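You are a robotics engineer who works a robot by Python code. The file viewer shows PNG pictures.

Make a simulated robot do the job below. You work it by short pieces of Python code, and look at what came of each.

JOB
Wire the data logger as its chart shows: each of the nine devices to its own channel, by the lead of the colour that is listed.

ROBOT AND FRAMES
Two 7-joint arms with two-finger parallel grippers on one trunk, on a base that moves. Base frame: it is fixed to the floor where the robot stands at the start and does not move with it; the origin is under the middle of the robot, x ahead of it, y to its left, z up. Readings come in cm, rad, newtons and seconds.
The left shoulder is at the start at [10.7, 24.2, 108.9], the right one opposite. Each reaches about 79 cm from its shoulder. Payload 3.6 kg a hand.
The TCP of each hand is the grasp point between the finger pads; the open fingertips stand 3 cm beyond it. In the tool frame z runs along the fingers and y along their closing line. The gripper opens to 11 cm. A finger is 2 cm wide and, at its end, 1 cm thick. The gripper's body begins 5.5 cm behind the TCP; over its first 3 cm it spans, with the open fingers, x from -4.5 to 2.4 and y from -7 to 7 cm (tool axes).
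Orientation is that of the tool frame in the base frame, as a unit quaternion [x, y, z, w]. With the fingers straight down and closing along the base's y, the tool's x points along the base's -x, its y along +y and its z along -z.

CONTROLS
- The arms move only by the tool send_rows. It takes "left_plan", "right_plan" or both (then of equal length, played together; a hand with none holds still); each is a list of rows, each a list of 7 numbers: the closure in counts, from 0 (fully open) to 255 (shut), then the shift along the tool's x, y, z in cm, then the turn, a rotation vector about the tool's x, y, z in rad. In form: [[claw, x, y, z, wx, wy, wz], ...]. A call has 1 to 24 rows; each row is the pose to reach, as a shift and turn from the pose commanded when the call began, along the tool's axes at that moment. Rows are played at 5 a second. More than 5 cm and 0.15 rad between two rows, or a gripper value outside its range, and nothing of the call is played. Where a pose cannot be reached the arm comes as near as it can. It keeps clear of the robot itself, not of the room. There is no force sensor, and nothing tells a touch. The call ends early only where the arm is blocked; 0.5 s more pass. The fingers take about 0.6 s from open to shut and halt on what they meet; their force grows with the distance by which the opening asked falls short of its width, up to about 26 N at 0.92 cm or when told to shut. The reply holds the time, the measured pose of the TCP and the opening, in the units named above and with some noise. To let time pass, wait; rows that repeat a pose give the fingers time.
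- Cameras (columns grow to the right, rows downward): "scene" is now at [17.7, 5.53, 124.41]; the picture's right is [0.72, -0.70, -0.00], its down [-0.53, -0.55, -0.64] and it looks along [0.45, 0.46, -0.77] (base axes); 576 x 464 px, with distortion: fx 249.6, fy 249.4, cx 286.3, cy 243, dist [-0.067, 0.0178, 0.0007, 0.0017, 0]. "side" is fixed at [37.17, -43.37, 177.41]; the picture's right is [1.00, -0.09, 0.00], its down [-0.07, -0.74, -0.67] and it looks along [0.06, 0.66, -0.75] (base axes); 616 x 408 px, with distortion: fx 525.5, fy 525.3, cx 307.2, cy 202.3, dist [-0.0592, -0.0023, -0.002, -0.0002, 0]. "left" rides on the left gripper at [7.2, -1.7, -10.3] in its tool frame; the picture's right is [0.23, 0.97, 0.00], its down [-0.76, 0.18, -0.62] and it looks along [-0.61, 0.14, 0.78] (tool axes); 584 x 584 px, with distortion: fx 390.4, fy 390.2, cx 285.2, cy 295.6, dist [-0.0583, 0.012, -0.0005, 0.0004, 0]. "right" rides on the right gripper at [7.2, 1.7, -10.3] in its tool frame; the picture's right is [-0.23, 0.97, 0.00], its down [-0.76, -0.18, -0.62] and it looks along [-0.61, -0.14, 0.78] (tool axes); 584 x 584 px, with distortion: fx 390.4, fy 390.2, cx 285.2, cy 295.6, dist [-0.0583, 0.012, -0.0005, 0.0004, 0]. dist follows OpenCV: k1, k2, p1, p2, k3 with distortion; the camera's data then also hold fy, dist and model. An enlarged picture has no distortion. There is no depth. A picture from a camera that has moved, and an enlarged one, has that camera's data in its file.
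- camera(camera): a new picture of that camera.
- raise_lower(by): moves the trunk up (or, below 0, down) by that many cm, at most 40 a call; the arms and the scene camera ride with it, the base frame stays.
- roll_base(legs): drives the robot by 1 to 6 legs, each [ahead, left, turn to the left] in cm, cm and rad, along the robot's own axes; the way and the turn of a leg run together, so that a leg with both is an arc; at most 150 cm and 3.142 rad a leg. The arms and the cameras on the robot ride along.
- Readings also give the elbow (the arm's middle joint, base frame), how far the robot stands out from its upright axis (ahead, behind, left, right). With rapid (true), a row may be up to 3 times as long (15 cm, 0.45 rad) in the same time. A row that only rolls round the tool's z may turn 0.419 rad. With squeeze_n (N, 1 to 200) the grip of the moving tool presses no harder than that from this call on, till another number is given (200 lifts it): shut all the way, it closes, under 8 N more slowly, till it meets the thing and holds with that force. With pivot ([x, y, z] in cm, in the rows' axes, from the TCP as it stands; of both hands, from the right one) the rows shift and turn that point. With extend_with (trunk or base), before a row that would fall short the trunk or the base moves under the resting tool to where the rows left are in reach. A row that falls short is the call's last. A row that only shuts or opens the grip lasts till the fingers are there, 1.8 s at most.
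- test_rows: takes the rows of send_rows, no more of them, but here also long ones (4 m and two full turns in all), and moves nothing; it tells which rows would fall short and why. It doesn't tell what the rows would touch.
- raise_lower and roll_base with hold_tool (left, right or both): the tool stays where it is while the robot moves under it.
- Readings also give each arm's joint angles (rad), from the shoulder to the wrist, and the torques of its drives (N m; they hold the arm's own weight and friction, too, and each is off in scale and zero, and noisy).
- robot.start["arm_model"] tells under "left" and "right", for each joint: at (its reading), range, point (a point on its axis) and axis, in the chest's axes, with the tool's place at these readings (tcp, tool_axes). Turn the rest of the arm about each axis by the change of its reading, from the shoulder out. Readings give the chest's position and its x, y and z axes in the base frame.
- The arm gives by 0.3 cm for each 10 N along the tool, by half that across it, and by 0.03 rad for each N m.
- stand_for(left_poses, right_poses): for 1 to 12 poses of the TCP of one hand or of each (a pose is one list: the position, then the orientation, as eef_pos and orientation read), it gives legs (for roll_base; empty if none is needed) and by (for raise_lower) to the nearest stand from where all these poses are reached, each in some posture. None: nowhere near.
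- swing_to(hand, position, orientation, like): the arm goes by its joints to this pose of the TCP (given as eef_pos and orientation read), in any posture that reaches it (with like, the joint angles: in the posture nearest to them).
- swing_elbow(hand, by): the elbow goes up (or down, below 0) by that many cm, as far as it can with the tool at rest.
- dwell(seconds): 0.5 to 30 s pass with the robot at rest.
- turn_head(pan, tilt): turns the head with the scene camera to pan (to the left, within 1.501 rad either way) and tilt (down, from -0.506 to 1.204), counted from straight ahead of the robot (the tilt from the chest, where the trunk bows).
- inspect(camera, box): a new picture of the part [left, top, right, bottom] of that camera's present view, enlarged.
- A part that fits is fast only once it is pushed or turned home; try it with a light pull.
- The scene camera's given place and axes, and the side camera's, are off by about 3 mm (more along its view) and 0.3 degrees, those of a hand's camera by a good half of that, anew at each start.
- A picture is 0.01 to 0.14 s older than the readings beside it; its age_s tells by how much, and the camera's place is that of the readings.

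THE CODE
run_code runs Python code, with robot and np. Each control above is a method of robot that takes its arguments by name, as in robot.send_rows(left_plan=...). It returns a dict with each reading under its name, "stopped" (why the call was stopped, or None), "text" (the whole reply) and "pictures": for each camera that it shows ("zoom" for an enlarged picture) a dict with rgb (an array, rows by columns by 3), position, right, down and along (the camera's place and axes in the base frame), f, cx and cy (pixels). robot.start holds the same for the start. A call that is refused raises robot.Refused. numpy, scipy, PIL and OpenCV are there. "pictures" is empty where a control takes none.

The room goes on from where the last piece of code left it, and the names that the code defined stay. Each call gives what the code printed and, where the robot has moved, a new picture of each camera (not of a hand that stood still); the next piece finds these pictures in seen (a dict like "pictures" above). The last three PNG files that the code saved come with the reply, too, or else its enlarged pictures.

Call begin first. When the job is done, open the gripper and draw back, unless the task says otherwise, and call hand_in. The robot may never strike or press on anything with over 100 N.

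Request:
begin()

```text
The code runs in /workdir/runs/start0.
time: 0.0
left_eef_pos: [32.19, 47.1, 109.94]
left_orientation: [0.001, 1.0, 0.0, -0.001]
left_finger_gap: 10.98
left_joint angles: [0.712, 2.388, -0.384, 2.018, 2.852, -1.756, 0.592]
left_joint torques: [2.57, 8.11, 5.69, -4.84, 0.07, 0.19, -0.14]
left_elbow: [3.12, 46.23, 129.71]
right_eef_pos: [45.17, -32.92, 107.02]
right_orientation: [0.0, 1.0, 0.0, 0.0]
right_finger_gap: 10.99
right_joint angles: [2.093, 1.126, -1.354, 1.916, -2.325, 2.571, 2.962]
right_joint torques: [9.9, -1.82, 6.61, -1.91, 0.04, -0.02, -0.23]
right_elbow: [26.08, -51.07, 113.95]
trunk travel left (down, up): [-20.7, 55.6]
robot x, y, heading: [0.08, -0.22, -0.001]
stands out: [50.1, 27.0, 54.1, 58.1]
chest position: [8.82, 0.12, 109.7]
chest axes: [[0.9699, 0.0, -0.2437], [0.0, 1.0, 0.0], [0.2437, 0.0, 0.9699]]
head pan, tilt: [0.801, 0.874]
at 0 s; pictures: scene, right, left, side
```

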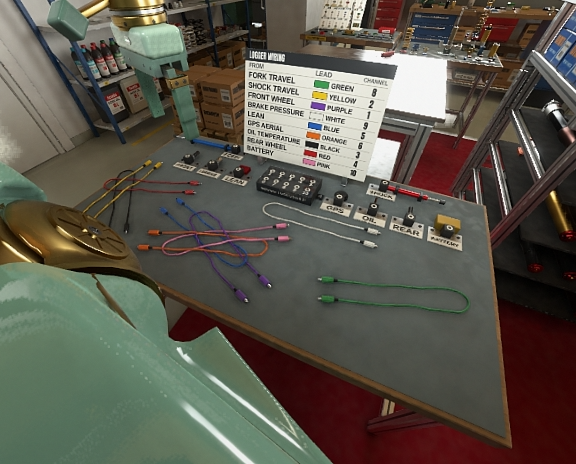

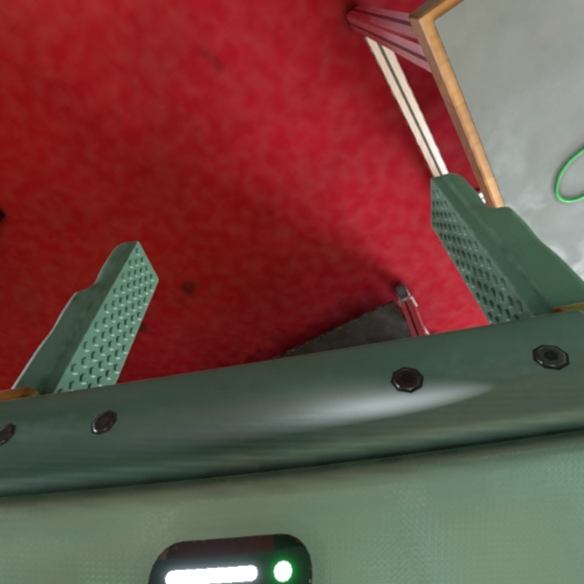

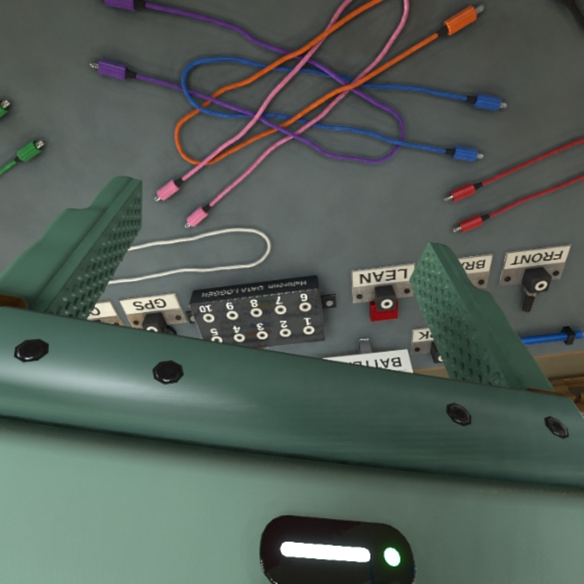

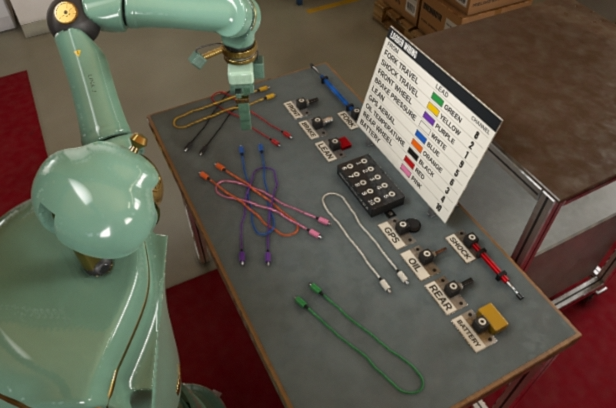

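```python
print(robot.start.keys())
print(robot.start['arm_model'])
r=robot.inspect(camera='scene',box=[230,40,410,200])
r=robot.inspect(camera='scene',box=[160,130,340,230])
r=robot.inspect(camera='scene',box=[310,160,480,270])
print(r['pictures']['zoom'].keys(), r['text'])
```

```text
dict_keys(['stopped', 'text', 'time', 'left_eef_pos', 'left_orientation', 'left_finger_gap', 'left_joint angles', 'left_joint torques', 'left_elbow', 'right_eef_pos', 'right_orientation', 'right_finger_gap', 'right_joint angles', 'right_joint torques', 'right_elbow', 'trunk travel left (down, up)', 'robot x, y, heading', 'stands out', 'chest position', 'chest axes', 'head pan, tilt', 'pictures', 'arm_model'])
{'left': {'at': [0.71279, 2.38831, -0.3845, 2.0183, 2.85117, -1.75598, 0.59167], 'range': [[-1.15192, 2.96706], [-0.40143, 2.56563], [-2.56563, 2.56563], [0.03491, 2.51327], [-2.86234, 2.86234], [-2.86234, 2.86234], [-3.00197, 3.00197]], 'point': [[2.04, 17.37, -0.37], [2.04, 24.17, -0.37], [-2.43, 30.57, 4.79], [-10.32, 46.31, 18.04], [-1.36, 48.0, 21.24], [18.03, 47.03, 23.85], [19.37, 47.03, 18.52]], 'axis': [[0.0, -1.0, 0.0], [0.7562, 0.0, 0.6544], [0.4773, -0.684, -0.5516], [0.1312, 0.6762, -0.7249], [-0.9899, 0.0493, -0.1332], [-0.5905, -0.7186, 0.3673], [-0.2438, 0.0, 0.9698]], 'slides': [False, False, False, False, False, False, False], 'tcp': [22.66, 47.03, 5.42], 'tool_axes': [[-0.9698, 0.0001, -0.2438], [0.0001, 1.0, 0.0], [0.2438, 0.0, -0.9698]]}, 'right': {'at': [2.093, 1.12626, -1.35438, 1.91602, -2.32425, 2.57139, 2.96147], 'range': [[-1.15192, 2.96706], [-0.40143, 2.56563], [-2.56563, 2.56563], [0.03491, 2.51327], [-2.86234, 2.86234], [-2.86234, 2.86234], [-3.00197, 3.00197]], 'point': [[2.04, -17.37, -0.37], [2.04, -24.17, -0.37], [5.53, -32.62, 1.64], [15.58, -51.12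, 8.15], [21.79, -46.72, 14.12], [31.42, -33.0, 24.24], [32.76, -33.0, 18.91]], 'axis': [[0.0, -1.0, 0.0], [0.4992, 0.0, -0.8665], [0.3727, -0.9028, 0.2147], [-0.6556, -0.0924, 0.7494], [0.4919, 0.7008, 0.5167], [0.2725, 0.852, -0.447], [0.2438, 0.0003, -0.9698]], 'slides': [False, False, False, False, False, False, False], 'tcp': [36.05, -32.99, 5.81], 'tool_axes': [[-0.9698, 0.0003, -0.2438], [0.0003, 1.0, 0.0003], [0.2438, 0.0003, -0.9698]]}}
dict_keys(['position', 'right', 'down', 'along', 'f', 'cx', 'cy', 'age_s', 'rgb']) 3.25 times; it has an f, cx and cy of its own
at 0 s; pictures: 002_zoom.png, 003_zoom.png, 004_zoom.png
```

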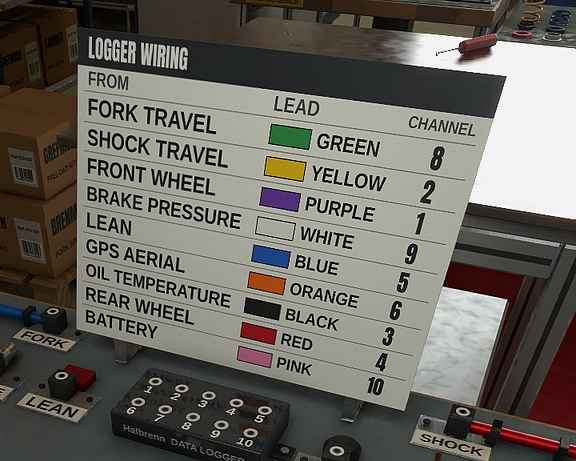

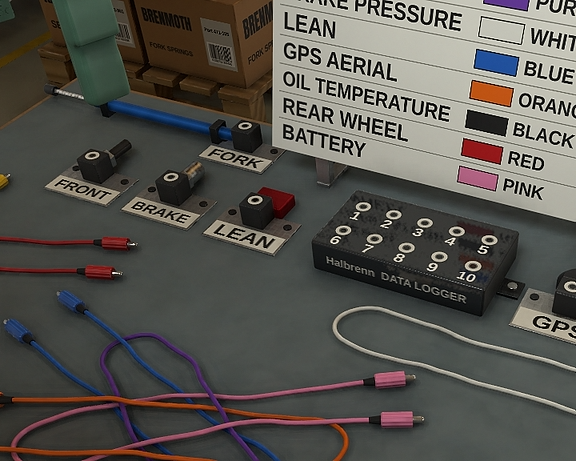

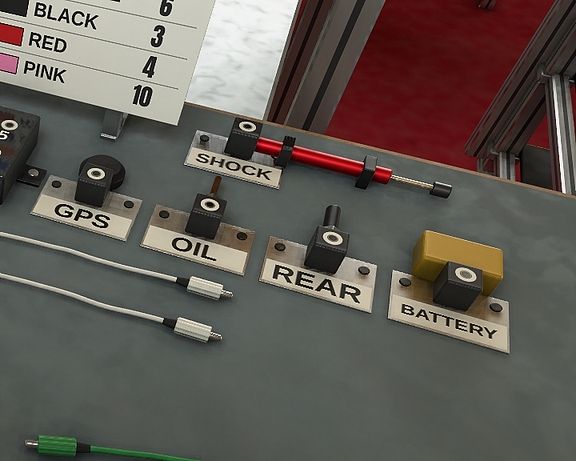

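```python
r=robot.inspect(camera='side',box=[160,70,340,200])
r=robot.inspect(camera='side',box=[180,140,360,280])
r=robot.inspect(camera='left',box=[140,160,260,260])
print(r['text'])
for k,v in robot.start['pictures'].items():
    print(k,{a:b for a,b in v.items() if a!='rgb'})
```

```text
4.78 times; it has an f, cx and cy of its own
scene {'position': array([ 17.7 ,   5.53, 124.41]), 'right': array([ 7.176e-01, -6.964e-01, -3.000e-04]), 'down': array([-0.5342, -0.5502, -0.6419]), 'along': array([ 0.4468,  0.4608, -0.7668]), 'f': 249.6, 'cx': 286.3, 'cy': 243.0, 'fy': 249.4, 'dist': array([-0.067 ,  0.0178,  0.0007,  0.0017,  0.    ]), 'model': 'radial', 'age_s': 0.124}
right {'position': array([ 38.02, -31.23, 117.41]), 'right': array([ 2.269e-01,  9.739e-01, -5.000e-04]), 'down': array([ 0.7619, -0.1773,  0.623 ]), 'along': array([ 0.6067, -0.1417, -0.7822]), 'f': 390.4, 'cx': 285.2, 'cy': 295.6, 'fy': 390.2, 'dist': array([-0.0583,  0.012 , -0.0005,  0.0004,  0.    ]), 'model': 'radial', 'age_s': 0.123}
left {'position': array([ 24.84,  45.28, 120.19]), 'right': array([-0.2279,  0.9737,  0.001 ]), 'down': array([0.7619, 0.1776, 0.6229]), 'along': array([ 0.6063,  0.1428, -0.7823]), 'f': 390.4, 'cx': 285.2, 'cy': 295.6, 'fy': 390.2, 'dist': array([-0.0583,  0.012 , -0.0005,  0.0004,  0.    ]), 'model': 'radial', 'age_s': 0.113}
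side {'position': array([ 37.17, -43.37, 177.41]), 'right': array([ 0.9958, -0.0914,  0.    ]), 'down': array([-0.0683, -0.7434, -0.6653]), 'along': array([ 0.0608,  0.6625, -0.7466]), 'f': 525.5, 'cx': 307.2, 'cy': 202.3, 'fy': 525.3, 'dist': array([-0.0592, -0.0023, -0.002 , -0.0002,  0.    ]), 'model': 'radial', 'age_s': 0.115}
at 0 s; pictures: 005_zoom.png, 006_zoom.png, 007_zoom.png
```

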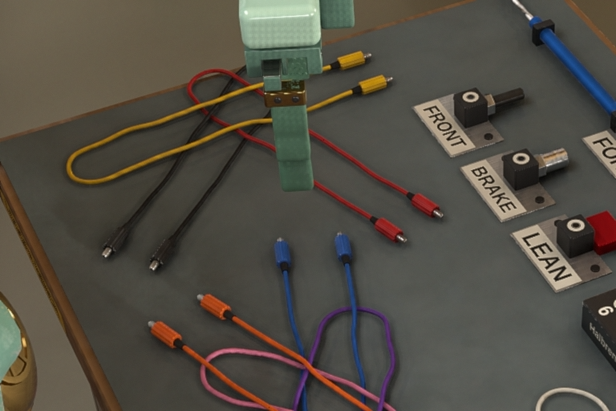

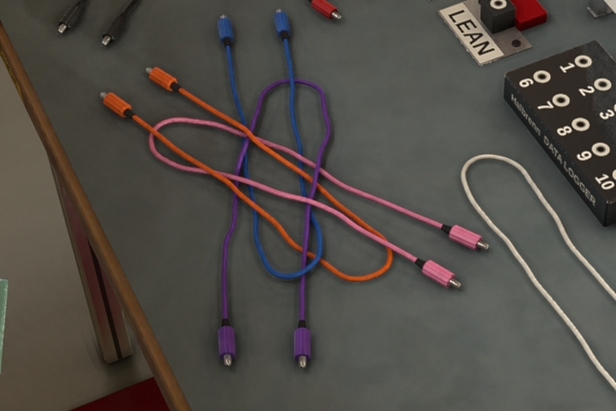

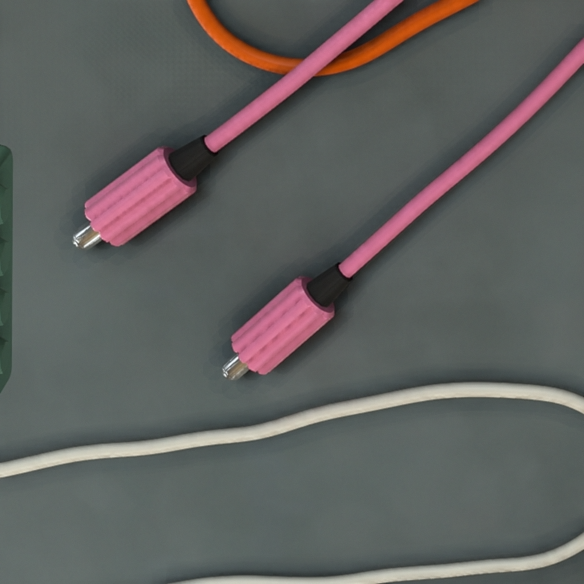

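```python
import cv2, time
from PIL import Image, ImageDraw
from scipy.spatial.transform import Rotation as Rot
from scipy.optimize import least_squares
np.set_printoptions(precision=3,suppress=True,linewidth=150)
def camR(p):
    R=np.array([p['right'],p['down'],p['along']],float).T
    u,s,vt=np.linalg.svd(R); return u@vt
def Kd(p):
    K=np.array([[p['f'],0,p['cx']],[0,p.get('fy',p['f']),p['cy']],[0,0,1.]])
    return K,np.array(p.get('dist',np.zeros(5)),float)
def ray(p,uv):
    K,d=Kd(p)
    xy=cv2.undistortPointsIter(np.array([[uv]],float),K,d,None,None,(cv2.TERM_CRITERIA_COUNT|cv2.TERM_CRITERIA_EPS,50,1e-9))[0,0]
    v=camR(p)@np.array([xy[0],xy[1],1.]); return np.array(p['position'],float),v/np.linalg.norm(v)
def proj(p,P):
    P=np.atleast_2d(np.array(P,float)); K,d=Kd(p)
    Q=(P-np.array(p['position']))@camR(p)
    uv,_=cv2.projectPoints(Q,np.zeros(3),np.zeros(3),K,d); uv=uv[:,0,:]
    return uv[0] if len(uv)==1 else uv
def onz(p,uv,z):
    o,v=ray(p,uv); return o+v*(z-o[2])/v[2]
def tri(*obs):
    A=np.zeros((3,3));b=np.zeros(3);rs=[]
    for p,uv in obs:
        o,v=ray(p,uv);M=np.eye(3)-np.outer(v,v);A+=M;b+=M@o;rs.append((o,M))
    X=np.linalg.solve(A,b); return X,[round(float(np.linalg.norm(M@(X-o))),2) for o,M in rs]
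def save(name,rgb,scale=1):
    im=Image.fromarray(np.asarray(rgb,np.uint8))
    if scale!=1: im=im.resize((int(im.width*scale),int(im.height*scale)),Image.LANCZOS)
    im.save(name)
S0=robot.start['pictures']
zs=robot.inspect(camera='scene',box=[245,150,335,220])['pictures']['zoom']
zd=robot.inspect(camera='side',box=[320,145,420,225])['pictures']['zoom']
zl=robot.inspect(camera='left',box=[180,230,350,400])['pictures']['zoom']
for z in (zs,zd,zl): print(z['rgb'].shape,z['f'],z['cx'],z['cy'])
```

```text
(461, 576, 3) 1579.8 264.8 601.4
(411, 616, 3) 2690.7 -14.6 293.9
(584, 584, 3) 1330.2 361.7 224.9
at 0 s; pictures: 008_zoom.png, 009_zoom.png, 010_zoom.png
```

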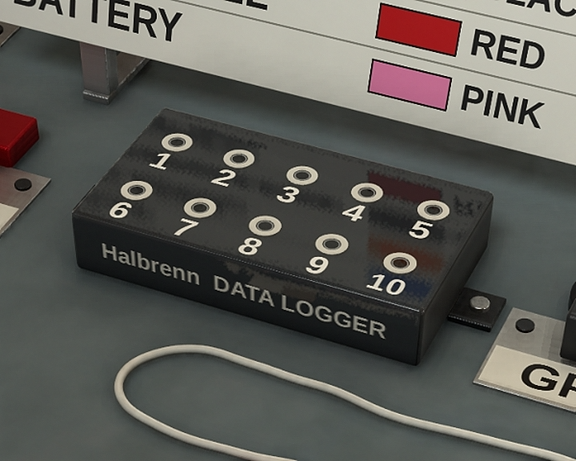

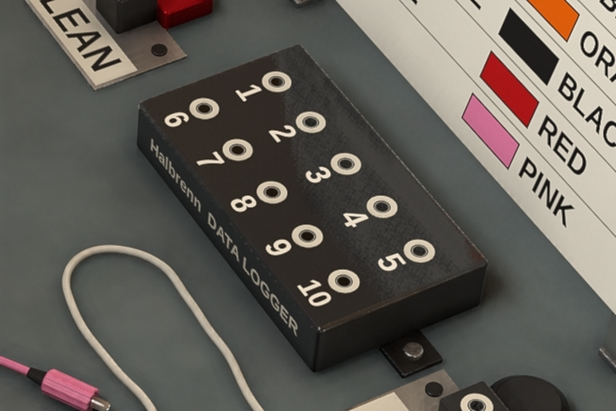

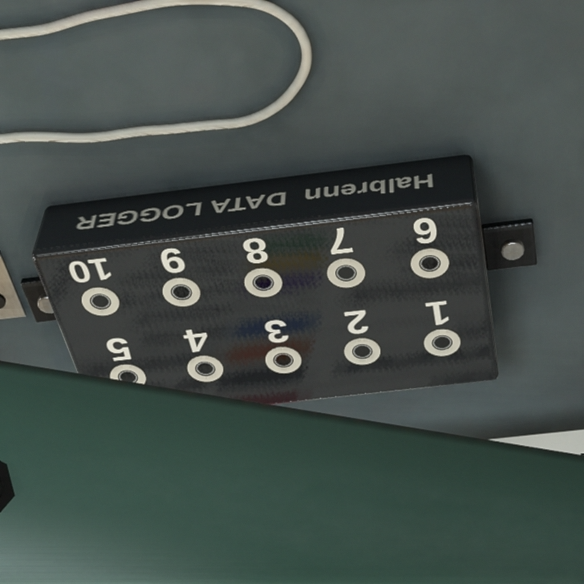

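```python
us=[(176,143),(239,159),(301,176),(366,193),(433,210),(136,190),(199,208),(265,226),(331,244),(399,263)]
ud=[(276,82),(310,122),(345,163),(381,206),(419,251),(204,108),(237,149),(271,192),(307,236),(343,281)]
ul=[(442,343),(362,351),(284,360),(205,369),(127,377),(429,263),(346,273),(263,283),(181,292),(100,302)]
CH={}
for i in range(10):
    X,e=tri((zs,us[i]),(zd,ud[i]),(zl,ul[i])); CH[i+1]=X; print(i+1,X,e)
print('base corner',tri((zs,(418,366)),(zd,(315,371))),tri((zs,(76,268)),(zl,(470,156))))
# table corners
print(tri((S0['scene'],(511,447)),(S0['right'],(412,17))))
print(tri((S0['scene'],(485,206)),(S0['side'],(581,335))))
```

```text
1 [61.915 57.47  78.966] [0.23, 0.11, 0.28]
2 [63.165 54.274 79.   ] [0.22, 0.11, 0.24]
3 [64.413 51.153 79.002] [0.24, 0.09, 0.26]
4 [65.647 47.944 79.058] [0.25, 0.07, 0.26]
5 [66.924 44.749 79.061] [0.22, 0.05, 0.24]
6 [57.821 55.815 79.   ] [0.17, 0.09, 0.2]
7 [59.067 52.669 79.002] [0.2, 0.09, 0.22]
8 [60.322 49.469 79.026] [0.2, 0.1, 0.24]
9 [61.584 46.308 79.027] [0.19, 0.06, 0.22]
10 [62.819 43.135 79.063] [0.21, 0.05, 0.25]
base corner (array([61.195, 40.295, 75.531]), [0.13, 0.13]) (array([54.828, 57.004, 75.277]), [0.21, 0.21])
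(array([ 42.496, -20.172,  74.573]), [0.34, 0.34])
(array([101.163,   3.525,  74.777]), [0.14, 0.14])
at 0 s; pictures: none, as the robot has not moved
```

```python
TH=np.arctan2(5.0,12.7); print(TH)
ex=np.array([np.cos(TH),np.sin(TH),0]); ey=np.array([-np.sin(TH),np.cos(TH),0]); ez=np.array([0,0,1.])
def T(P): P=np.asarray(P,float); return np.stack([P@ex,P@ey,P@ez],-1)
def W(u,v,z): return u*ex+v*ey+z*ez
def ortho(p,z=75.5,u0=25,u1=105,v0=-45,v1=90,s=10,grid=True):
    us=np.arange(u1,u0,-1/s);vs=np.arange(v1,v0,-1/s)
    U,V=np.meshgrid(us,vs,indexing='ij')
    P=U[...,None]*ex+V[...,None]*ey+z*ez
    Q=(P.reshape(-1,3)-p['position'])@camR(p)
    K,d=Kd(p); x=Q[:,0]/Q[:,2];y=Q[:,1]/Q[:,2];r2=x*x+y*y
    k=1+d[0]*r2+d[1]*r2*r2
    xd=x*k+2*d[2]*x*y+d[3]*(r2+2*x*x); yd=y*k+d[2]*(r2+2*y*y)+2*d[3]*x*y
    mx=(K[0,0]*xd+K[0,2]);my=(K[1,1]*yd+K[1,2]); mx[(Q[:,2]<=0)|(r2>3)]=-10
    im=cv2.remap(np.ascontiguousarray(p['rgb']),mx.reshape(U.shape).astype(np.float32),my.reshape(U.shape).astype(np.float32),cv2.INTER_CUBIC)
    if grid:
        st=10 if (v1-v0)>50 else 5
        for u in range(int(np.ceil(u0/st))*st,int(u1)+1,st):
            yy=int(round((u1-u)*s)); 
            for v in range(int(np.ceil(v0/st))*st,int(v1)+1,st):
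                xx=int(round((v1-v)*s)); cv2.drawMarker(im,(xx,yy),(0,255,255),cv2.MARKER_CROSS,6,1)
            cv2.putText(im,str(u),(2,yy-2),0,0.45,(255,255,0),1)
        for v in range(int(np.ceil(v0/st))*st,int(v1)+1,st):
            cv2.putText(im,str(v),(int(round((v1-v)*s))+2,12),0,0.45,(255,255,0),1)
    return im
save('o1.png',ortho(S0['side'])); save('o2.png',ortho(S0['scene']))
for k in CH: print(k,T(CH[k]))
```

```text
0.37506425396817045
1 [78.664 30.794 78.966]
2 [78.657 27.361 79.   ]
3 [78.674 24.001 79.002]
4 [78.647 20.563 79.058]
5 [78.665 17.122 79.061]
6 [74.248 30.754 79.   ]
7 [74.255 27.37  79.002]
8 [74.251 23.932 79.026]
9 [74.267 20.528 79.027]
10 [74.254 17.124 79.063]
at 0 s; pictures: o1.png, o2.png
```

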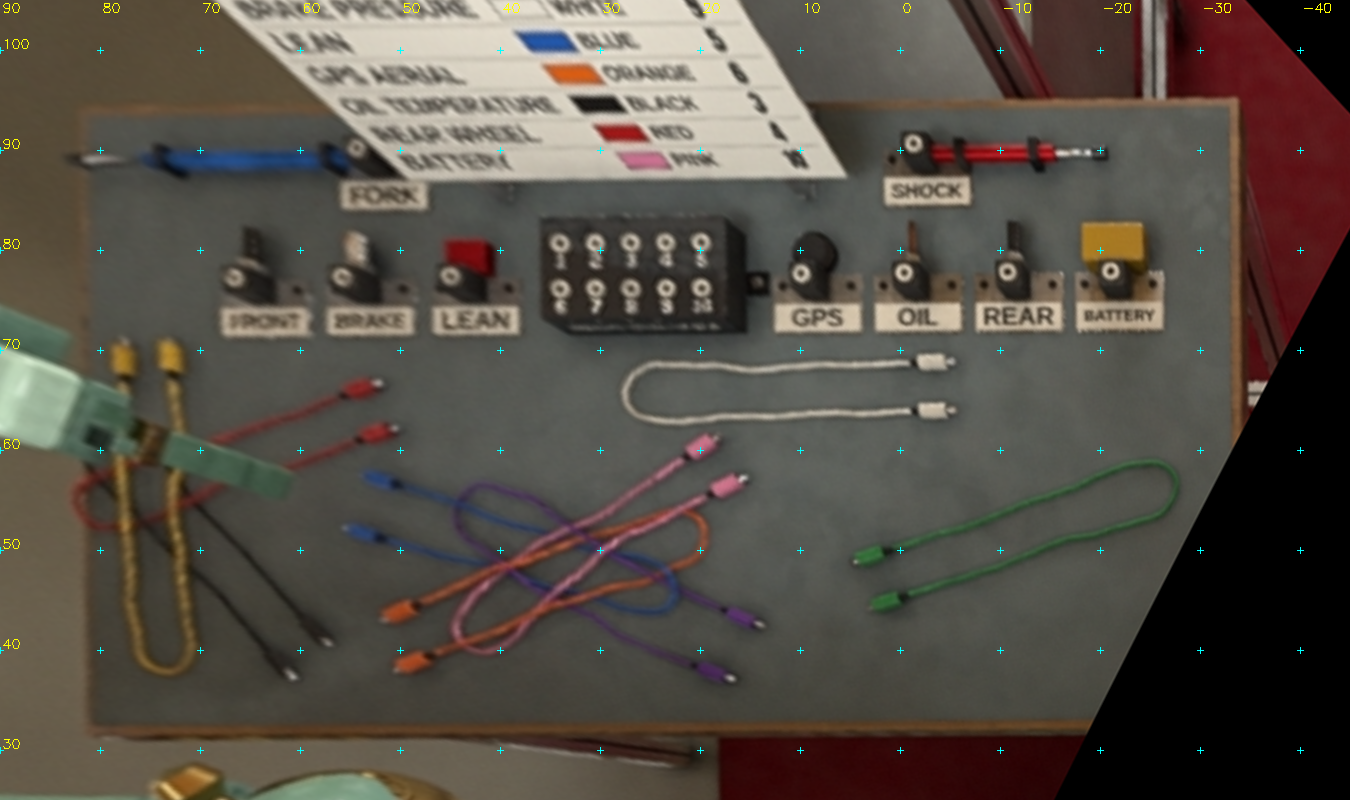

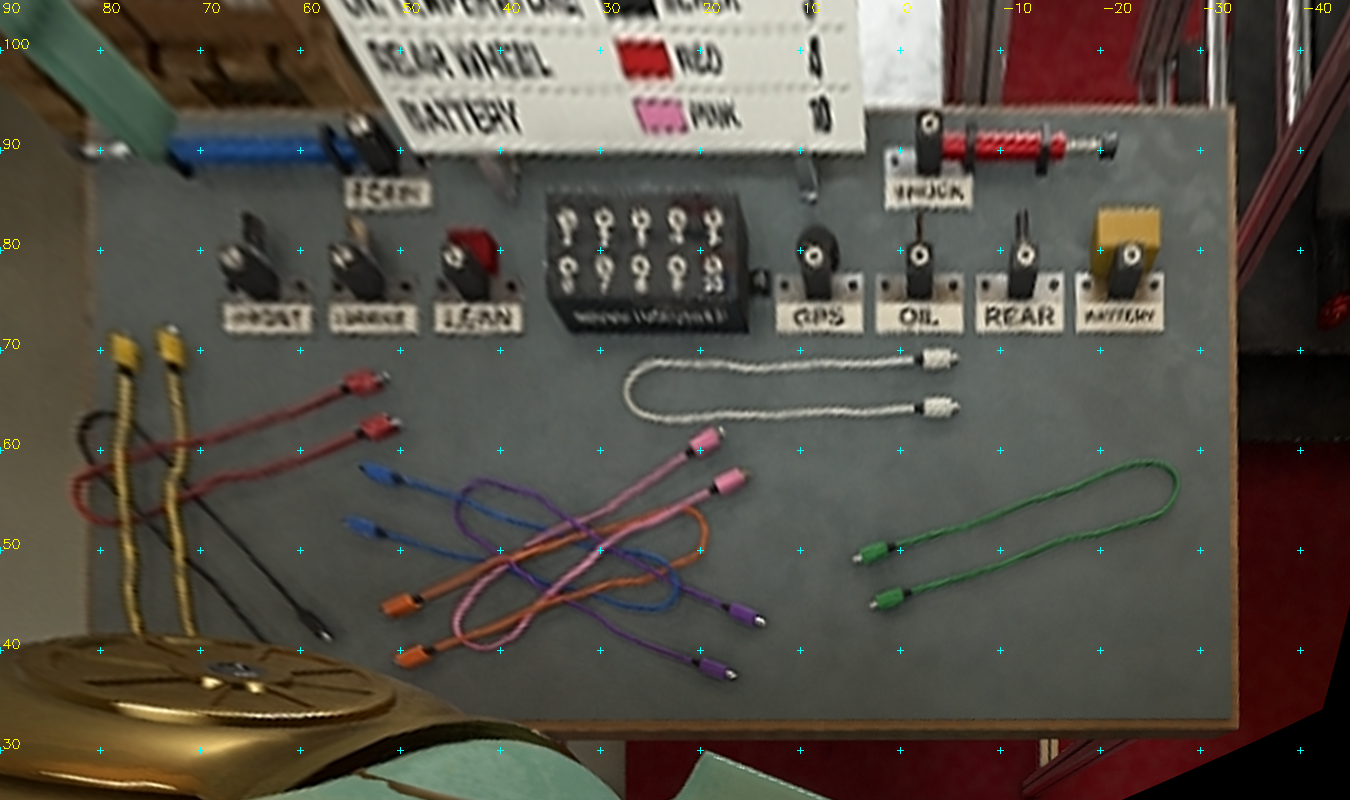

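```python
r=robot.roll_base(legs=[[0,0,float(TH)],[0,24,0]]); print(r['text'])
r=robot.turn_head(pan=0,tilt=0.75); print(r['text'])
```

```text
time: 3.2
left_eef_pos: [4.14, 77.65, 110.16]
left_orientation: [-0.185, 0.983, 0.0, 0.001]
left_finger_gap: 10.98
left_joint angles: [0.71, 2.393, -0.379, 2.011, 2.861, -1.763, 0.59]
left_joint torques: [2.24, 8.79, 5.42, -4.72, -0.01, 0.17, -0.08]
left_elbow: [-22.7, 66.6, 129.89]
right_eef_pos: [45.48, 8.01, 107.16]
right_orientation: [-0.184, 0.983, -0.001, -0.001]
right_finger_gap: 10.99
right_joint angles: [2.103, 1.122, -1.36, 1.911, -2.327, 2.58, 2.955]
right_joint torques: [9.37, -1.57, 6.84, -1.95, 0.14, -0.09, -0.22]
right_elbow: [33.84, -15.86, 113.98]
trunk travel left (down, up): [-20.7, 55.6]
robot x, y, heading: [-8.9, 22.17, 0.369]
stands out: [50.1, 30.3, 54.0, 58.1]
chest position: [-0.66, 25.47, 109.81]
chest axes: [[0.9032, 0.3532, -0.2437], [-0.364, 0.9314, 0.0008], [0.2273, 0.088, 0.9698]]
head pan, tilt: [0.801, 0.874]
time: 4.8
left_eef_pos: [4.04, 77.87, 110.42]
left_orientation: [-0.185, 0.983, 0.0, 0.001]
left_finger_gap: 10.98
left_joint angles: [0.705, 2.396, -0.374, 2.004, 2.869, -1.768, 0.59]
left_joint torques: [2.3, 8.26, 5.59, -4.73, 0.07, 0.15, -0.07]
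left_elbow: [-22.64, 66.36, 130.01]
right_eef_pos: [45.42, 8.13, 107.48]
right_orientation: [-0.184, 0.983, -0.001, -0.001]
right_finger_gap: 10.99
right_joint angles: [2.114, 1.121, -1.363, 1.906, -2.328, 2.588, 2.946]
right_joint torques: [9.78, -1.6, 6.75, -1.95, 0.03, -0.01, -0.24]
right_elbow: [33.95, -16.07, 114.21]
trunk travel left (down, up): [-20.7, 55.6]
robot x, y, heading: [-8.89, 22.13, 0.37]
stands out: [50.0, 30.3, 54.0, 58.0]
chest position: [-0.68, 25.51, 109.81]
chest axes: [[0.9033, 0.3531, -0.2437], [-0.3641, 0.9314, 0.0], [0.227, 0.0888, 0.9698]]
head pan, tilt: [0.002, 0.75]
at 5 s; pictures: scene, right, left, side
```

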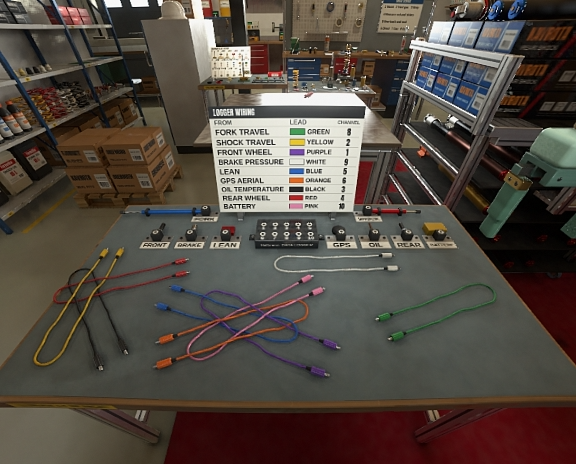

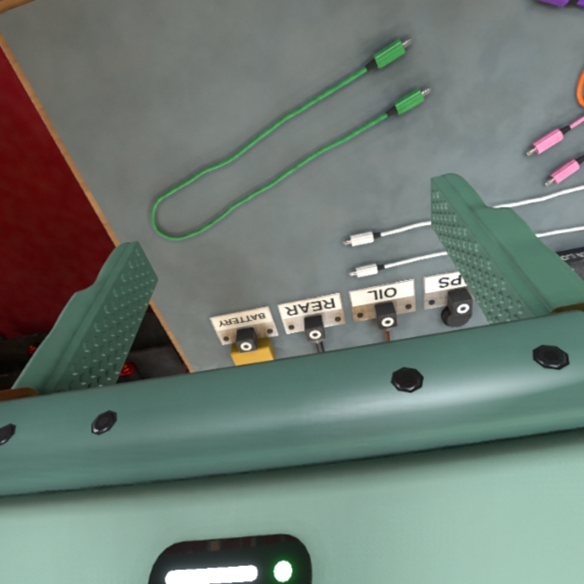

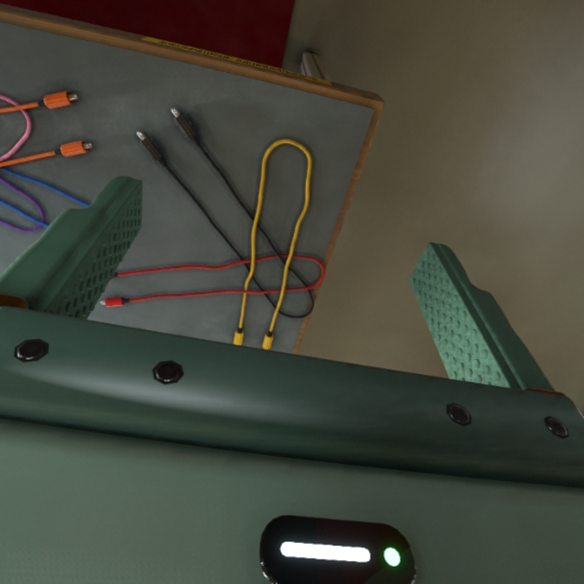

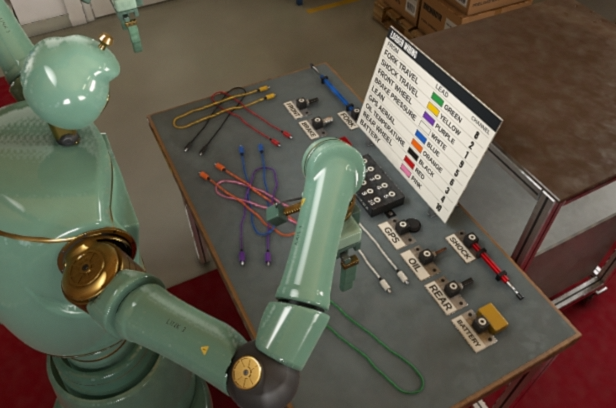

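```python
S1=dict(seen)
a=robot.inspect(camera='scene',box=[200,100,380,240])['pictures']['zoom']; save('a.png',a['rgb'],1.5)
b=robot.inspect(camera='left',box=[130,0,330,120])['pictures']['zoom']; save('b.png',b['rgb'][::-1,::-1],1.5)
c=robot.inspect(camera='scene',box=[180,280,330,380])['pictures']['zoom']; save('c.png',c['rgb'],1.8)
```

```text
at 5 s; pictures: a.png, b.png, c.png
```

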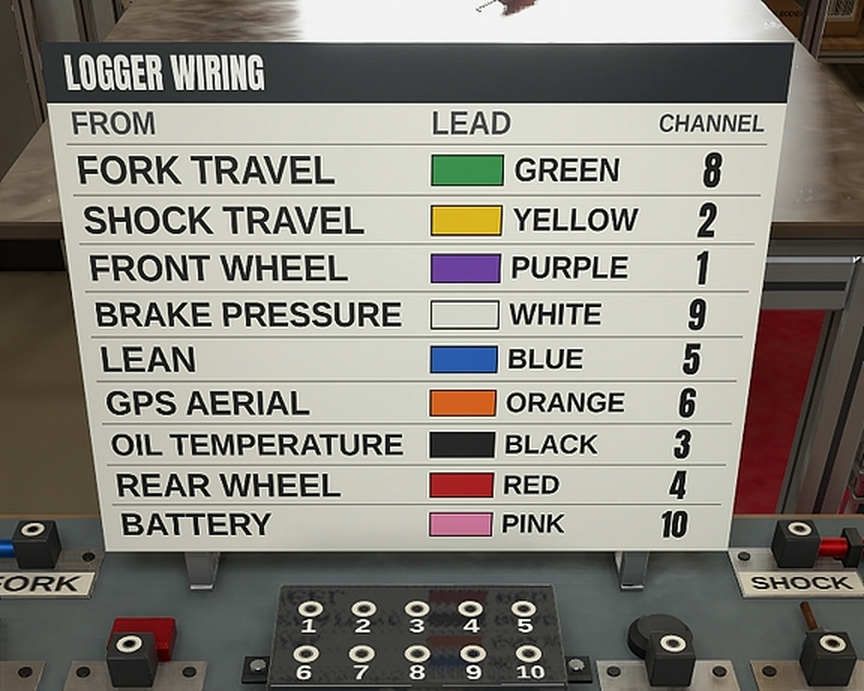

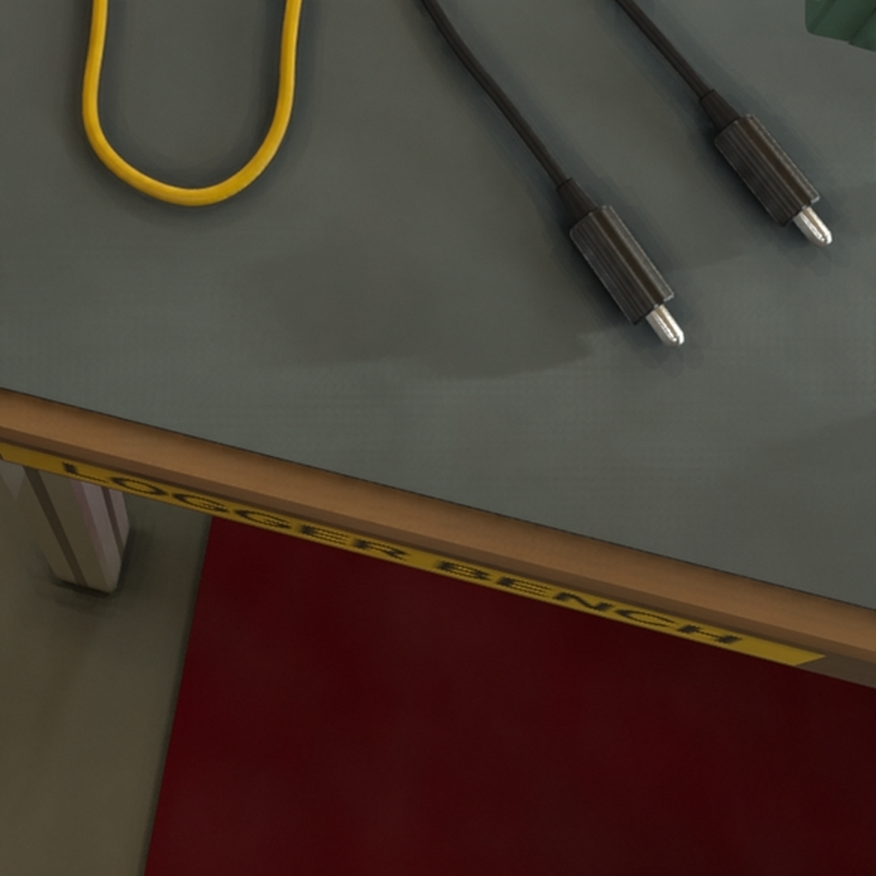

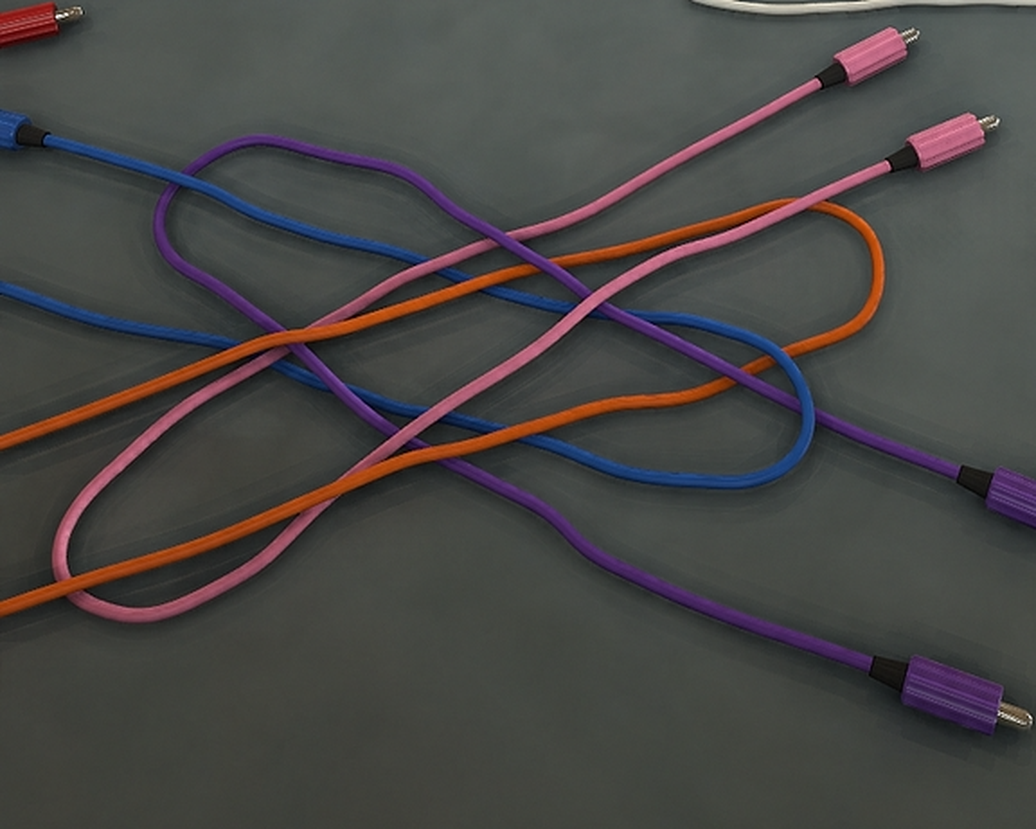

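```python
AM=robot.start['arm_model']
ST={}
def upd(r):
    for k,v in r.items():
        if k not in('pictures','text'): ST[k]=v
    if r.get('stopped'): print('STOPPED:',r['stopped'])
    return r
upd(r)
def chest():
    return np.array(ST['chest position'],float),np.array(ST['chest axes'],float).T
def fk(h,q,ch=None,full=False):
    m=AM[h]; R=np.eye(3); t=np.zeros(3); pts=[];axs=[]
    for i in range(7):
        a=np.array(m['axis'][i]);a=a/np.linalg.norm(a);p=np.array(m['point'][i])
        pts.append(R@p+t);axs.append(R@a)
        th=q[i]-m['at'][i];Kx=np.array([[0,-a[2],a[1]],[a[2],0,-a[0]],[-a[1],a[0],0]])
        Ri=np.eye(3)+np.sin(th)*Kx+(1-np.cos(th))*Kx@Kx
        t=t+R@(p-Ri@p);R=R@Ri
    P=R@np.array(m['tcp'])+t;Rt=R@np.array(m['tool_axes']).T
    c,C=ch if ch is not None else chest()
    if full: return c+C@P,C@Rt,np.array([c+C@x for x in pts]),np.array([C@x for x in axs])
    return c+C@P,C@Rt
def pose(h): return np.array(ST[h+'_eef_pos'],float),Rot.from_quat(ST[h+'_orientation']).as_matrix()
def jq(h): return np.array(ST[h+'_joint angles'],float)
for h in('left','right'):
    P,R,pts,ax=fk(h,jq(h),full=True);print(P,pose(h)[0],Rot.from_matrix(R@pose(h)[1].T).magnitude());print(T(pts),T(np.array(ST[h+'_elbow'])))
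def ik1(h,P,R,q0,ch=None,it=60,center=0.0):
    rg=np.array(AM[h]['range']);q=np.clip(np.array(q0,float),rg[:,0]+.02,rg[:,1]-.02)
    for k in range(it):
        p,Rt,pts,ax=fk(h,q,ch,True)
        e=np.r_[(P-p)/30,Rot.from_matrix(R@Rt.T).as_rotvec()]
        if np.linalg.norm(e)<1e-4 and (center==0 or k>it-5): break
        J=np.vstack([np.cross(ax,p-pts).T/30,ax.T])
        Ji=J.T@np.linalg.inv(J@J.T+1e-3*np.eye(6));dq=Ji@e
        if center and k<it-10:
            mid=rg.mean(1);hw=(rg[:,1]-rg[:,0])/2;x=(q-mid)/hw
            dq+=(np.eye(7)-Ji@J)@(-center*x**5)
        n=np.abs(dq).max()
        if n>.4:dq*=.4/n
        q=np.clip(q+dq,rg[:,0]+.02,rg[:,1]-.02)
    p,Rt=fk(h,q,ch);err=np.linalg.norm(P-p)+30*Rot.from_matrix(R@Rt.T).magnitude()
    return q,err
def margin(h,q):
    rg=np.array(AM[h]['range']);return float(np.min(np.minimum(q-rg[:,0],rg[:,1]-q)))
def ikall(h,P,R,ch=None,n=30,seed=0):
    rg=np.array(AM[h]['range']);rs=np.random.RandomState(seed);out=[]
    for i in range(n):
        q,e=ik1(h,P,R,rs.uniform(rg[:,0],rg[:,1]),ch,center=0.3)
        if e<0.1 and all(np.abs(q-o).max()>.3 for o in out): out.append(q)
    return sorted(out,key=lambda q:-margin(h,q))
def dirT(az): # azimuth in table frame, deg, 0=+u, 90=+v
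    a=np.radians(az);return np.cos(a)*ex+np.sin(a)*ey
def Rtool(az,tilt):
    # tilt 0: fingers down, camera on the side opposite to az; tilt>0 fingers point towards az (camera low); tilt<0 fingers point against az (camera high)
    d=dirT(az);t=np.radians(tilt);z=np.sin(t)*d-np.cos(t)*ez;x=-np.cos(t)*d-np.sin(t)*ez
    return np.array([x,np.cross(z,x),z]).T
for h in('left','right'):
  for q in ikall(h,W(77,24,83),Rtool(0,35)):
    P,R,pts,ax=fk(h,q,full=True);print(h,q,round(margin(h,q),2),T(pts[3]),T(pts[5]))
```

```text
[  3.974  77.835 110.048] [  4.04  77.87 110.42] 0.00291267119230757
[[ 10.643  41.352 108.954]
 [ 10.659  48.152 108.954]
 [  7.623  54.507 115.115]
 [  3.301  70.121 130.052]
 [ 12.754  71.844 131.077]
 [ 32.22   70.987 129.05 ]
 [ 32.218  70.982 123.554]] [  3.244  70.041 130.01 ]
[ 45.212   8.025 107.226] [ 45.42   8.13 107.48] 0.004811094942737502
[[ 10.559   6.611 108.954]
 [ 10.542  -0.19  108.954]
 [ 14.415  -8.628 110.147]
 [ 25.726 -27.09  114.255]
 [ 33.182 -22.742 118.621]
 [ 44.996  -9.104 126.227]
 [ 45.     -9.104 120.732]] [ 25.703 -27.39  114.21 ]
at 5 s; pictures: none, as the robot has not moved
```

```python
GR={'left':0,'right':0}
def rows_to(P0,R0,way,g,dp=4.0,da=0.12):
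    rows=[];Pc,Rc=P0,R0
    for P,R in way:
        rv=Rot.from_matrix(Rc.T@R).as_rotvec()
        n=max(1,int(np.ceil(max(np.linalg.norm(P-Pc)/dp,np.linalg.norm(rv)/da)-1e-9)))
        for i in range(1,n+1):
            Pi=Pc+(P-Pc)*i/n;Ri=Rc@Rot.from_rotvec(rv*i/n).as_matrix()
            rows.append((Pi,Ri))
        Pc,Rc=P,R
    return rows
CMD={}
def sync(h): CMD[h]=pose(h)
def rel(P0,R0,P,R,g): return [float(g)]+[float(x) for x in R0.T@(P-P0)]+[float(x) for x in Rot.from_matrix(R0.T@R).as_rotvec()]
LAST={}
def go(h,way,dp=4.0,da=0.12,verbose=True,**kw):
    if isinstance(way,tuple): way=[way]
    P0,R0=CMD[h]
    pts=rows_to(P0,R0,way,GR[h],dp,da)
    while pts:
        chunk,pts=pts[:20],pts[20:]
        P0,R0=CMD[h]
        r=upd(robot.send_rows(**{h+'_plan':[rel(P0,R0,P,R,GR[h]) for P,R in chunk]},**kw));LAST['r']=r
        CMD[h]=chunk[-1]
        P,R=pose(h);e=np.linalg.norm(P-CMD[h][0]);ea=Rot.from_matrix(R.T@CMD[h][1]).magnitude()
        if r['stopped'] or e>1.0 or ea>0.06:
            print('!! short',h,'err',e,ea,r['text'][:400]);sync(h);return False
    if verbose: print(h,'at',T(P),'err',T(P-CMD[h][0]),round(ea,3),'gap',ST[h+'_finger_gap'],'q',jq(h))
    return True
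sync('left');sync('right')
go('left',(W(30,72,112),Rtool(-90,0)))
print(LAST['r']['text']); print(LAST['r']['pictures'].keys())
```

```text
!! short left err 2.362403223997065 1.0657230797509982 time: 6.6
left_eef_pos: [3.33, 77.97, 110.46]
left_orientation: [0.065, 0.998, 0.006, 0.002]
left_finger_gap: 10.98
left_joint angles: [0.857, 2.204, -0.335, 2.018, 2.85, -2.019, 0.342]
left_joint torques: [2.52, 8.07, 5.94, -3.49, 0.02, 0.23, -0.1]
left_elbow: [-24.59, 69.64, 124.92]
left hand out of reach, approached as far as the arm can: row 5 (row 5: joint 5 at its end (1 is at the shoulder);
time: 6.6
left_eef_pos: [3.33, 77.97, 110.46]
left_orientation: [0.065, 0.998, 0.006, 0.002]
left_finger_gap: 10.98
left_joint angles: [0.857, 2.204, -0.335, 2.018, 2.85, -2.019, 0.342]
left_joint torques: [2.52, 8.07, 5.94, -3.49, 0.02, 0.23, -0.1]
left_elbow: [-24.59, 69.64, 124.92]
left hand out of reach, approached as far as the arm can: row 5 (row 5: joint 5 at its end (1 is at the shoulder); short by 0.3 cm and 0.052 rad)
right_eef_pos: [45.42, 8.14, 107.48]
right_orientation: [-0.184, 0.983, -0.001, -0.001]
right_finger_gap: 10.99
right_joint angles: [2.112, 1.121, -1.363, 1.906, -2.328, 2.587, 2.948]
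right_joint torques: [9.81, -1.49, 6.77, -1.94, 0.09, -0.01, -0.21]
right_elbow: [33.95, -16.07, 114.21]
left joints allow a turn about the tool's z of: [3.316, -2.967]
trunk travel left (down, up): [-20.7, 55.6]
robot x, y, heading: [-8.89, 22.13, 0.37]
stands out: [50.0, 30.3, 56.9, 58.0]
chest position: [-0.7, 25.51, 109.84]
chest axes: [[0.9034, 0.3531, -0.2433], [-0.3641, 0.9314, -0.0001], [0.2266, 0.0886, 0.9699]]
head pan, tilt: [0.002, 0.75]
dict_keys([])
at 7 s; pictures: scene, left, side
```

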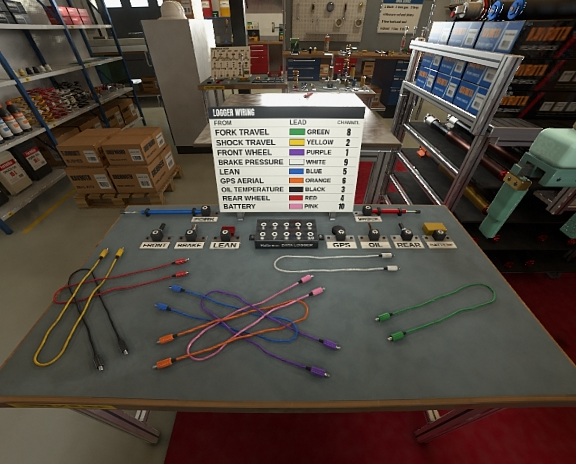

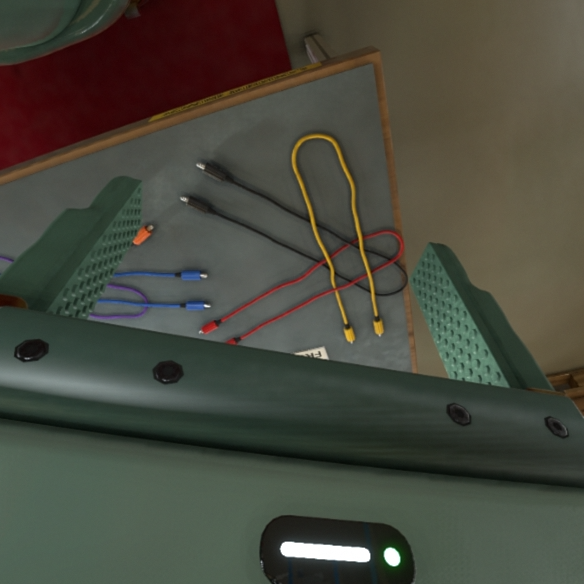

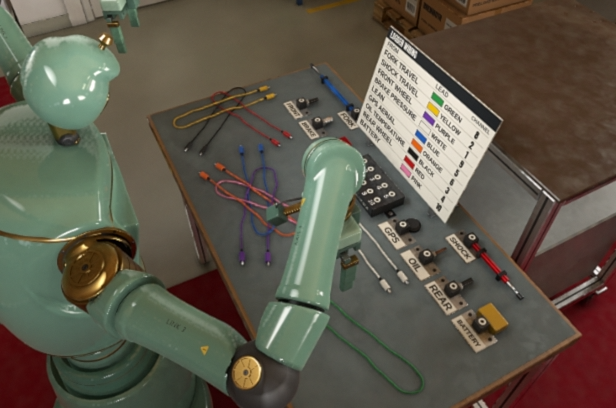

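```python
def show_ik(h,P,R,ch=None,n=30,top=6):
    out=ikall(h,P,R,ch,n)
    for q in out[:top]:
        _,_,pts,ax=fk(h,q,ch,True);print(h,q,'m',round(margin(h,q),2),'elbow',T(pts[3]).round(0),'wrist',T(pts[5]).round(0))
    if not out: print(h,'none')
    return out
t=time.time()
o=show_ik('left',W(30,72,105),Rtool(-100,10));print(time.time()-t)
print()
o2=show_ik('left',W(50,50,95),Rtool(0,35))
o2=show_ik('right',W(50,0,95),Rtool(0,35))
```

```text
left [ 0.962  2.182 -0.608  2.028 -1.519  1.903  0.851] m 0.38 elbow [  2.  75. 123.] wrist [ 31.  75. 124.]
left [ 2.315 -0.119  1.457  2.028  0.286  2.029 -1.199] m 0.28 elbow [ 38.  47. 124.] wrist [ 31.  75. 124.]
left [ 2.045 -0.057  1.237  2.028 -1.096 -2.455 -2.868] m 0.13 elbow [ 41.  49. 117.] wrist [ 31.  75. 124.]
2.026376247406006

left [ 1.46   1.124 -1.106  2.351  1.588 -1.856  1.733] m 0.16 elbow [ 26.  75. 105.] wrist [ 39.  50. 111.]
left [-0.485  2.174  0.657  2.351  1.422 -1.15   1.78 ] m 0.16 elbow [ 25.  73. 122.] wrist [ 39.  50. 111.]
left [-0.371  2.28   0.501  2.351 -2.303  1.003 -1.866] m 0.16 elbow [ 25.  71. 125.] wrist [ 39.  50. 111.]
left [ 2.111  1.152 -1.839  2.351 -2.518  1.526 -2.294] m 0.16 elbow [ 26.  75. 113.] wrist [ 39.  50. 111.]
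right [-0.551  2.234  0.737  2.349  1.431 -1.187  1.857] m 0.16 elbow [ 27. -24. 122.] wrist [ 39.  -0. 111.]
right [ 1.587  1.066 -1.25   2.349  1.586 -1.856  1.815] m 0.16 elbow [ 28. -26. 106.] wrist [ 39.  -0. 111.]
right [-0.443  2.323  0.597  2.349 -2.319  1.057 -1.828] m 0.16 elbow [ 27. -22. 125.] wrist [ 39.  -0. 111.]
right [ 2.146  1.068 -1.881  2.349 -2.522  1.53  -2.215] m 0.16 elbow [ 27. -26. 114.] wrist [ 39.  -0. 111.]
at 7 s; pictures: none, as the robot has not moved
```

```python
def swing(h,P,R,like=None,verbose=True):
    kw={} if like is None else {'like':[float(x) for x in like]}
    r=upd(robot.swing_to(hand=h,position=[float(x) for x in P],orientation=[float(x) for x in Rot.from_matrix(R).as_quat()],**kw));LAST['r']=r
    p,Rm=pose(h);e=np.linalg.norm(p-P);ea=Rot.from_matrix(Rm.T@R).magnitude()
    if e<1 and ea<0.06: CMD[h]=(np.array(P,float),R)
    else: sync(h);print('!! swing short',r['text'][:600])
    if verbose: print(h,'at',T(p),'err',T(p-P),round(ea,3),'q',jq(h),'t',ST['time'])
    return e<1 and ea<0.06
swing('left',W(30,72,105),Rtool(-100,10),o[0])
print(LAST['r']['text'])
```

```text
left at [ 29.896  71.95  104.96 ] err [-0.104 -0.05  -0.04 ] 0.004 q [ 0.941  2.208 -0.618  2.037 -1.487  1.861  0.855] t 12.1
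time: 12.1
left_eef_pos: [1.46, 77.9, 104.96]
left_orientation: [0.629, 0.773, -0.055, 0.067]
left_finger_gap: 10.98
left_joint angles: [0.941, 2.208, -0.618, 2.037, -1.487, 1.861, 0.855]
left_joint torques: [1.62, 8.46, 6.57, -3.68, 0.24, 0.21, -0.15]
left_elbow: [-25.78, 69.75, 123.7]
right_eef_pos: [45.43, 8.13, 107.48]
right_orientation: [-0.184, 0.983, -0.001, -0.001]
right_finger_gap: 10.99
right_joint angles: [2.114, 1.121, -1.363, 1.906, -2.328, 2.588, 2.946]
right_joint torques: [9.65, -2.1, 6.67, -2.09, 0.07, -0.05, -0.21]
right_elbow: [33.95, -16.07, 114.21]
trunk travel left (down, up): [-20.7, 55.6]
robot x, y, heading: [-8.89, 22.13, 0.37]
stands out: [50.0, 30.3, 60.0, 58.0]
chest position: [-0.67, 25.51, 109.79]
chest axes: [[0.9032, 0.3531, -0.244], [-0.3641, 0.9314, 0.0], [0.2272, 0.0888, 0.9698]]
head pan, tilt: [0.002, 0.75]
at 12 s; pictures: scene, left, side
```

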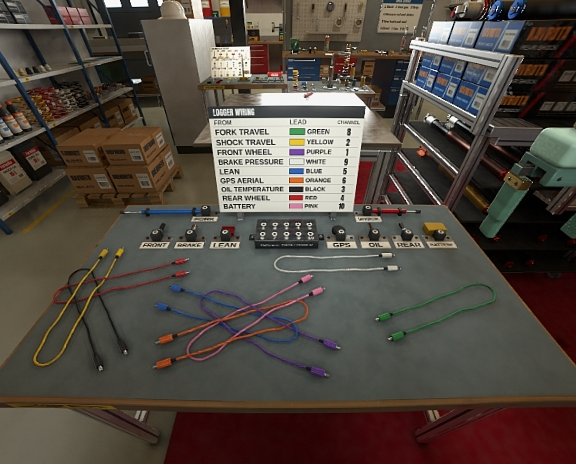

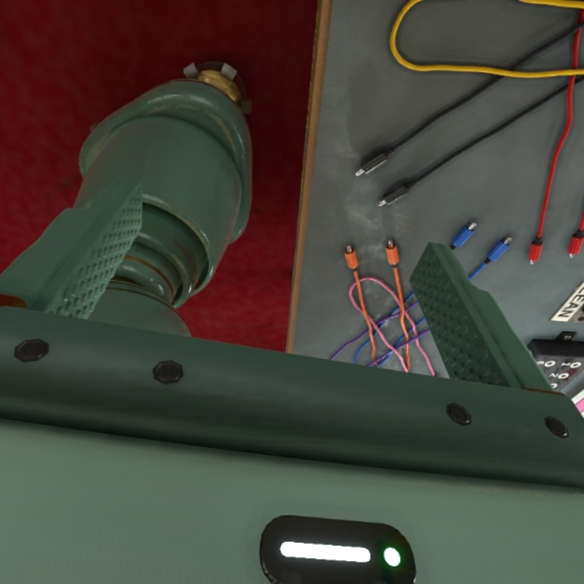

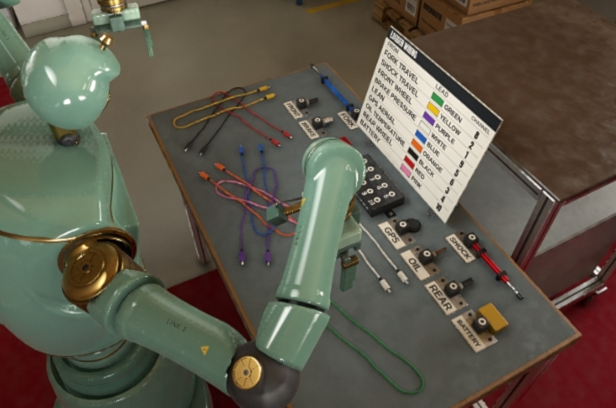

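```python
def onv(p,uv,v):
    o,d=ray(p,uv);return o+d*(v-o@ey)/(d@ey)
p=seen['left']
for uv in [(252,200),(240,235),(212,275),(180,300),(190,335)]:
    print(uv,T(onv(p,uv,24)))
print(T(onz(p,(287,340),73)),T(onz(p,(318,30),73)))
```

```text
(252, 200) [21.131 24.    31.549]
(240, 235) [19.796 24.    45.42 ]
(212, 275) [15.662 24.    58.578]
(180, 300) [10.713 24.    65.79 ]
(190, 335) [14.259 24.    73.759]
[31.543 23.385 73.   ] [31.616 71.514 73.   ]
at 12 s; pictures: none, as the robot has not moved
```

```python
go('left',(W(30,72,100),Rtool(-100,42)))
p=robot.camera(camera='left')['pictures']['left']
im=p['rgb'].copy()
for u in(10,15,20,25,31.5):
    pts=proj(p,[W(u,24,z) for z in range(50,121,10)])
    cv2.polylines(im,[pts.round().astype(np.int32)],False,(255,255,0),1)
for z in(60,75,90,105):
    pts=proj(p,[W(u,24,z) for u in range(0,33,4)]);cv2.polylines(im,[pts.round().astype(np.int32)],False,(0,255,255),1)
save('a.png',im,1.5)
```

```text
left at [ 29.869  72.046 100.1  ] err [-0.131  0.046  0.1  ] 0.005 gap 10.98 q [ 0.946  2.035 -0.913  1.778 -1.225  1.99   0.518]
at 14 s; pictures: scene, left, side, a.png
```

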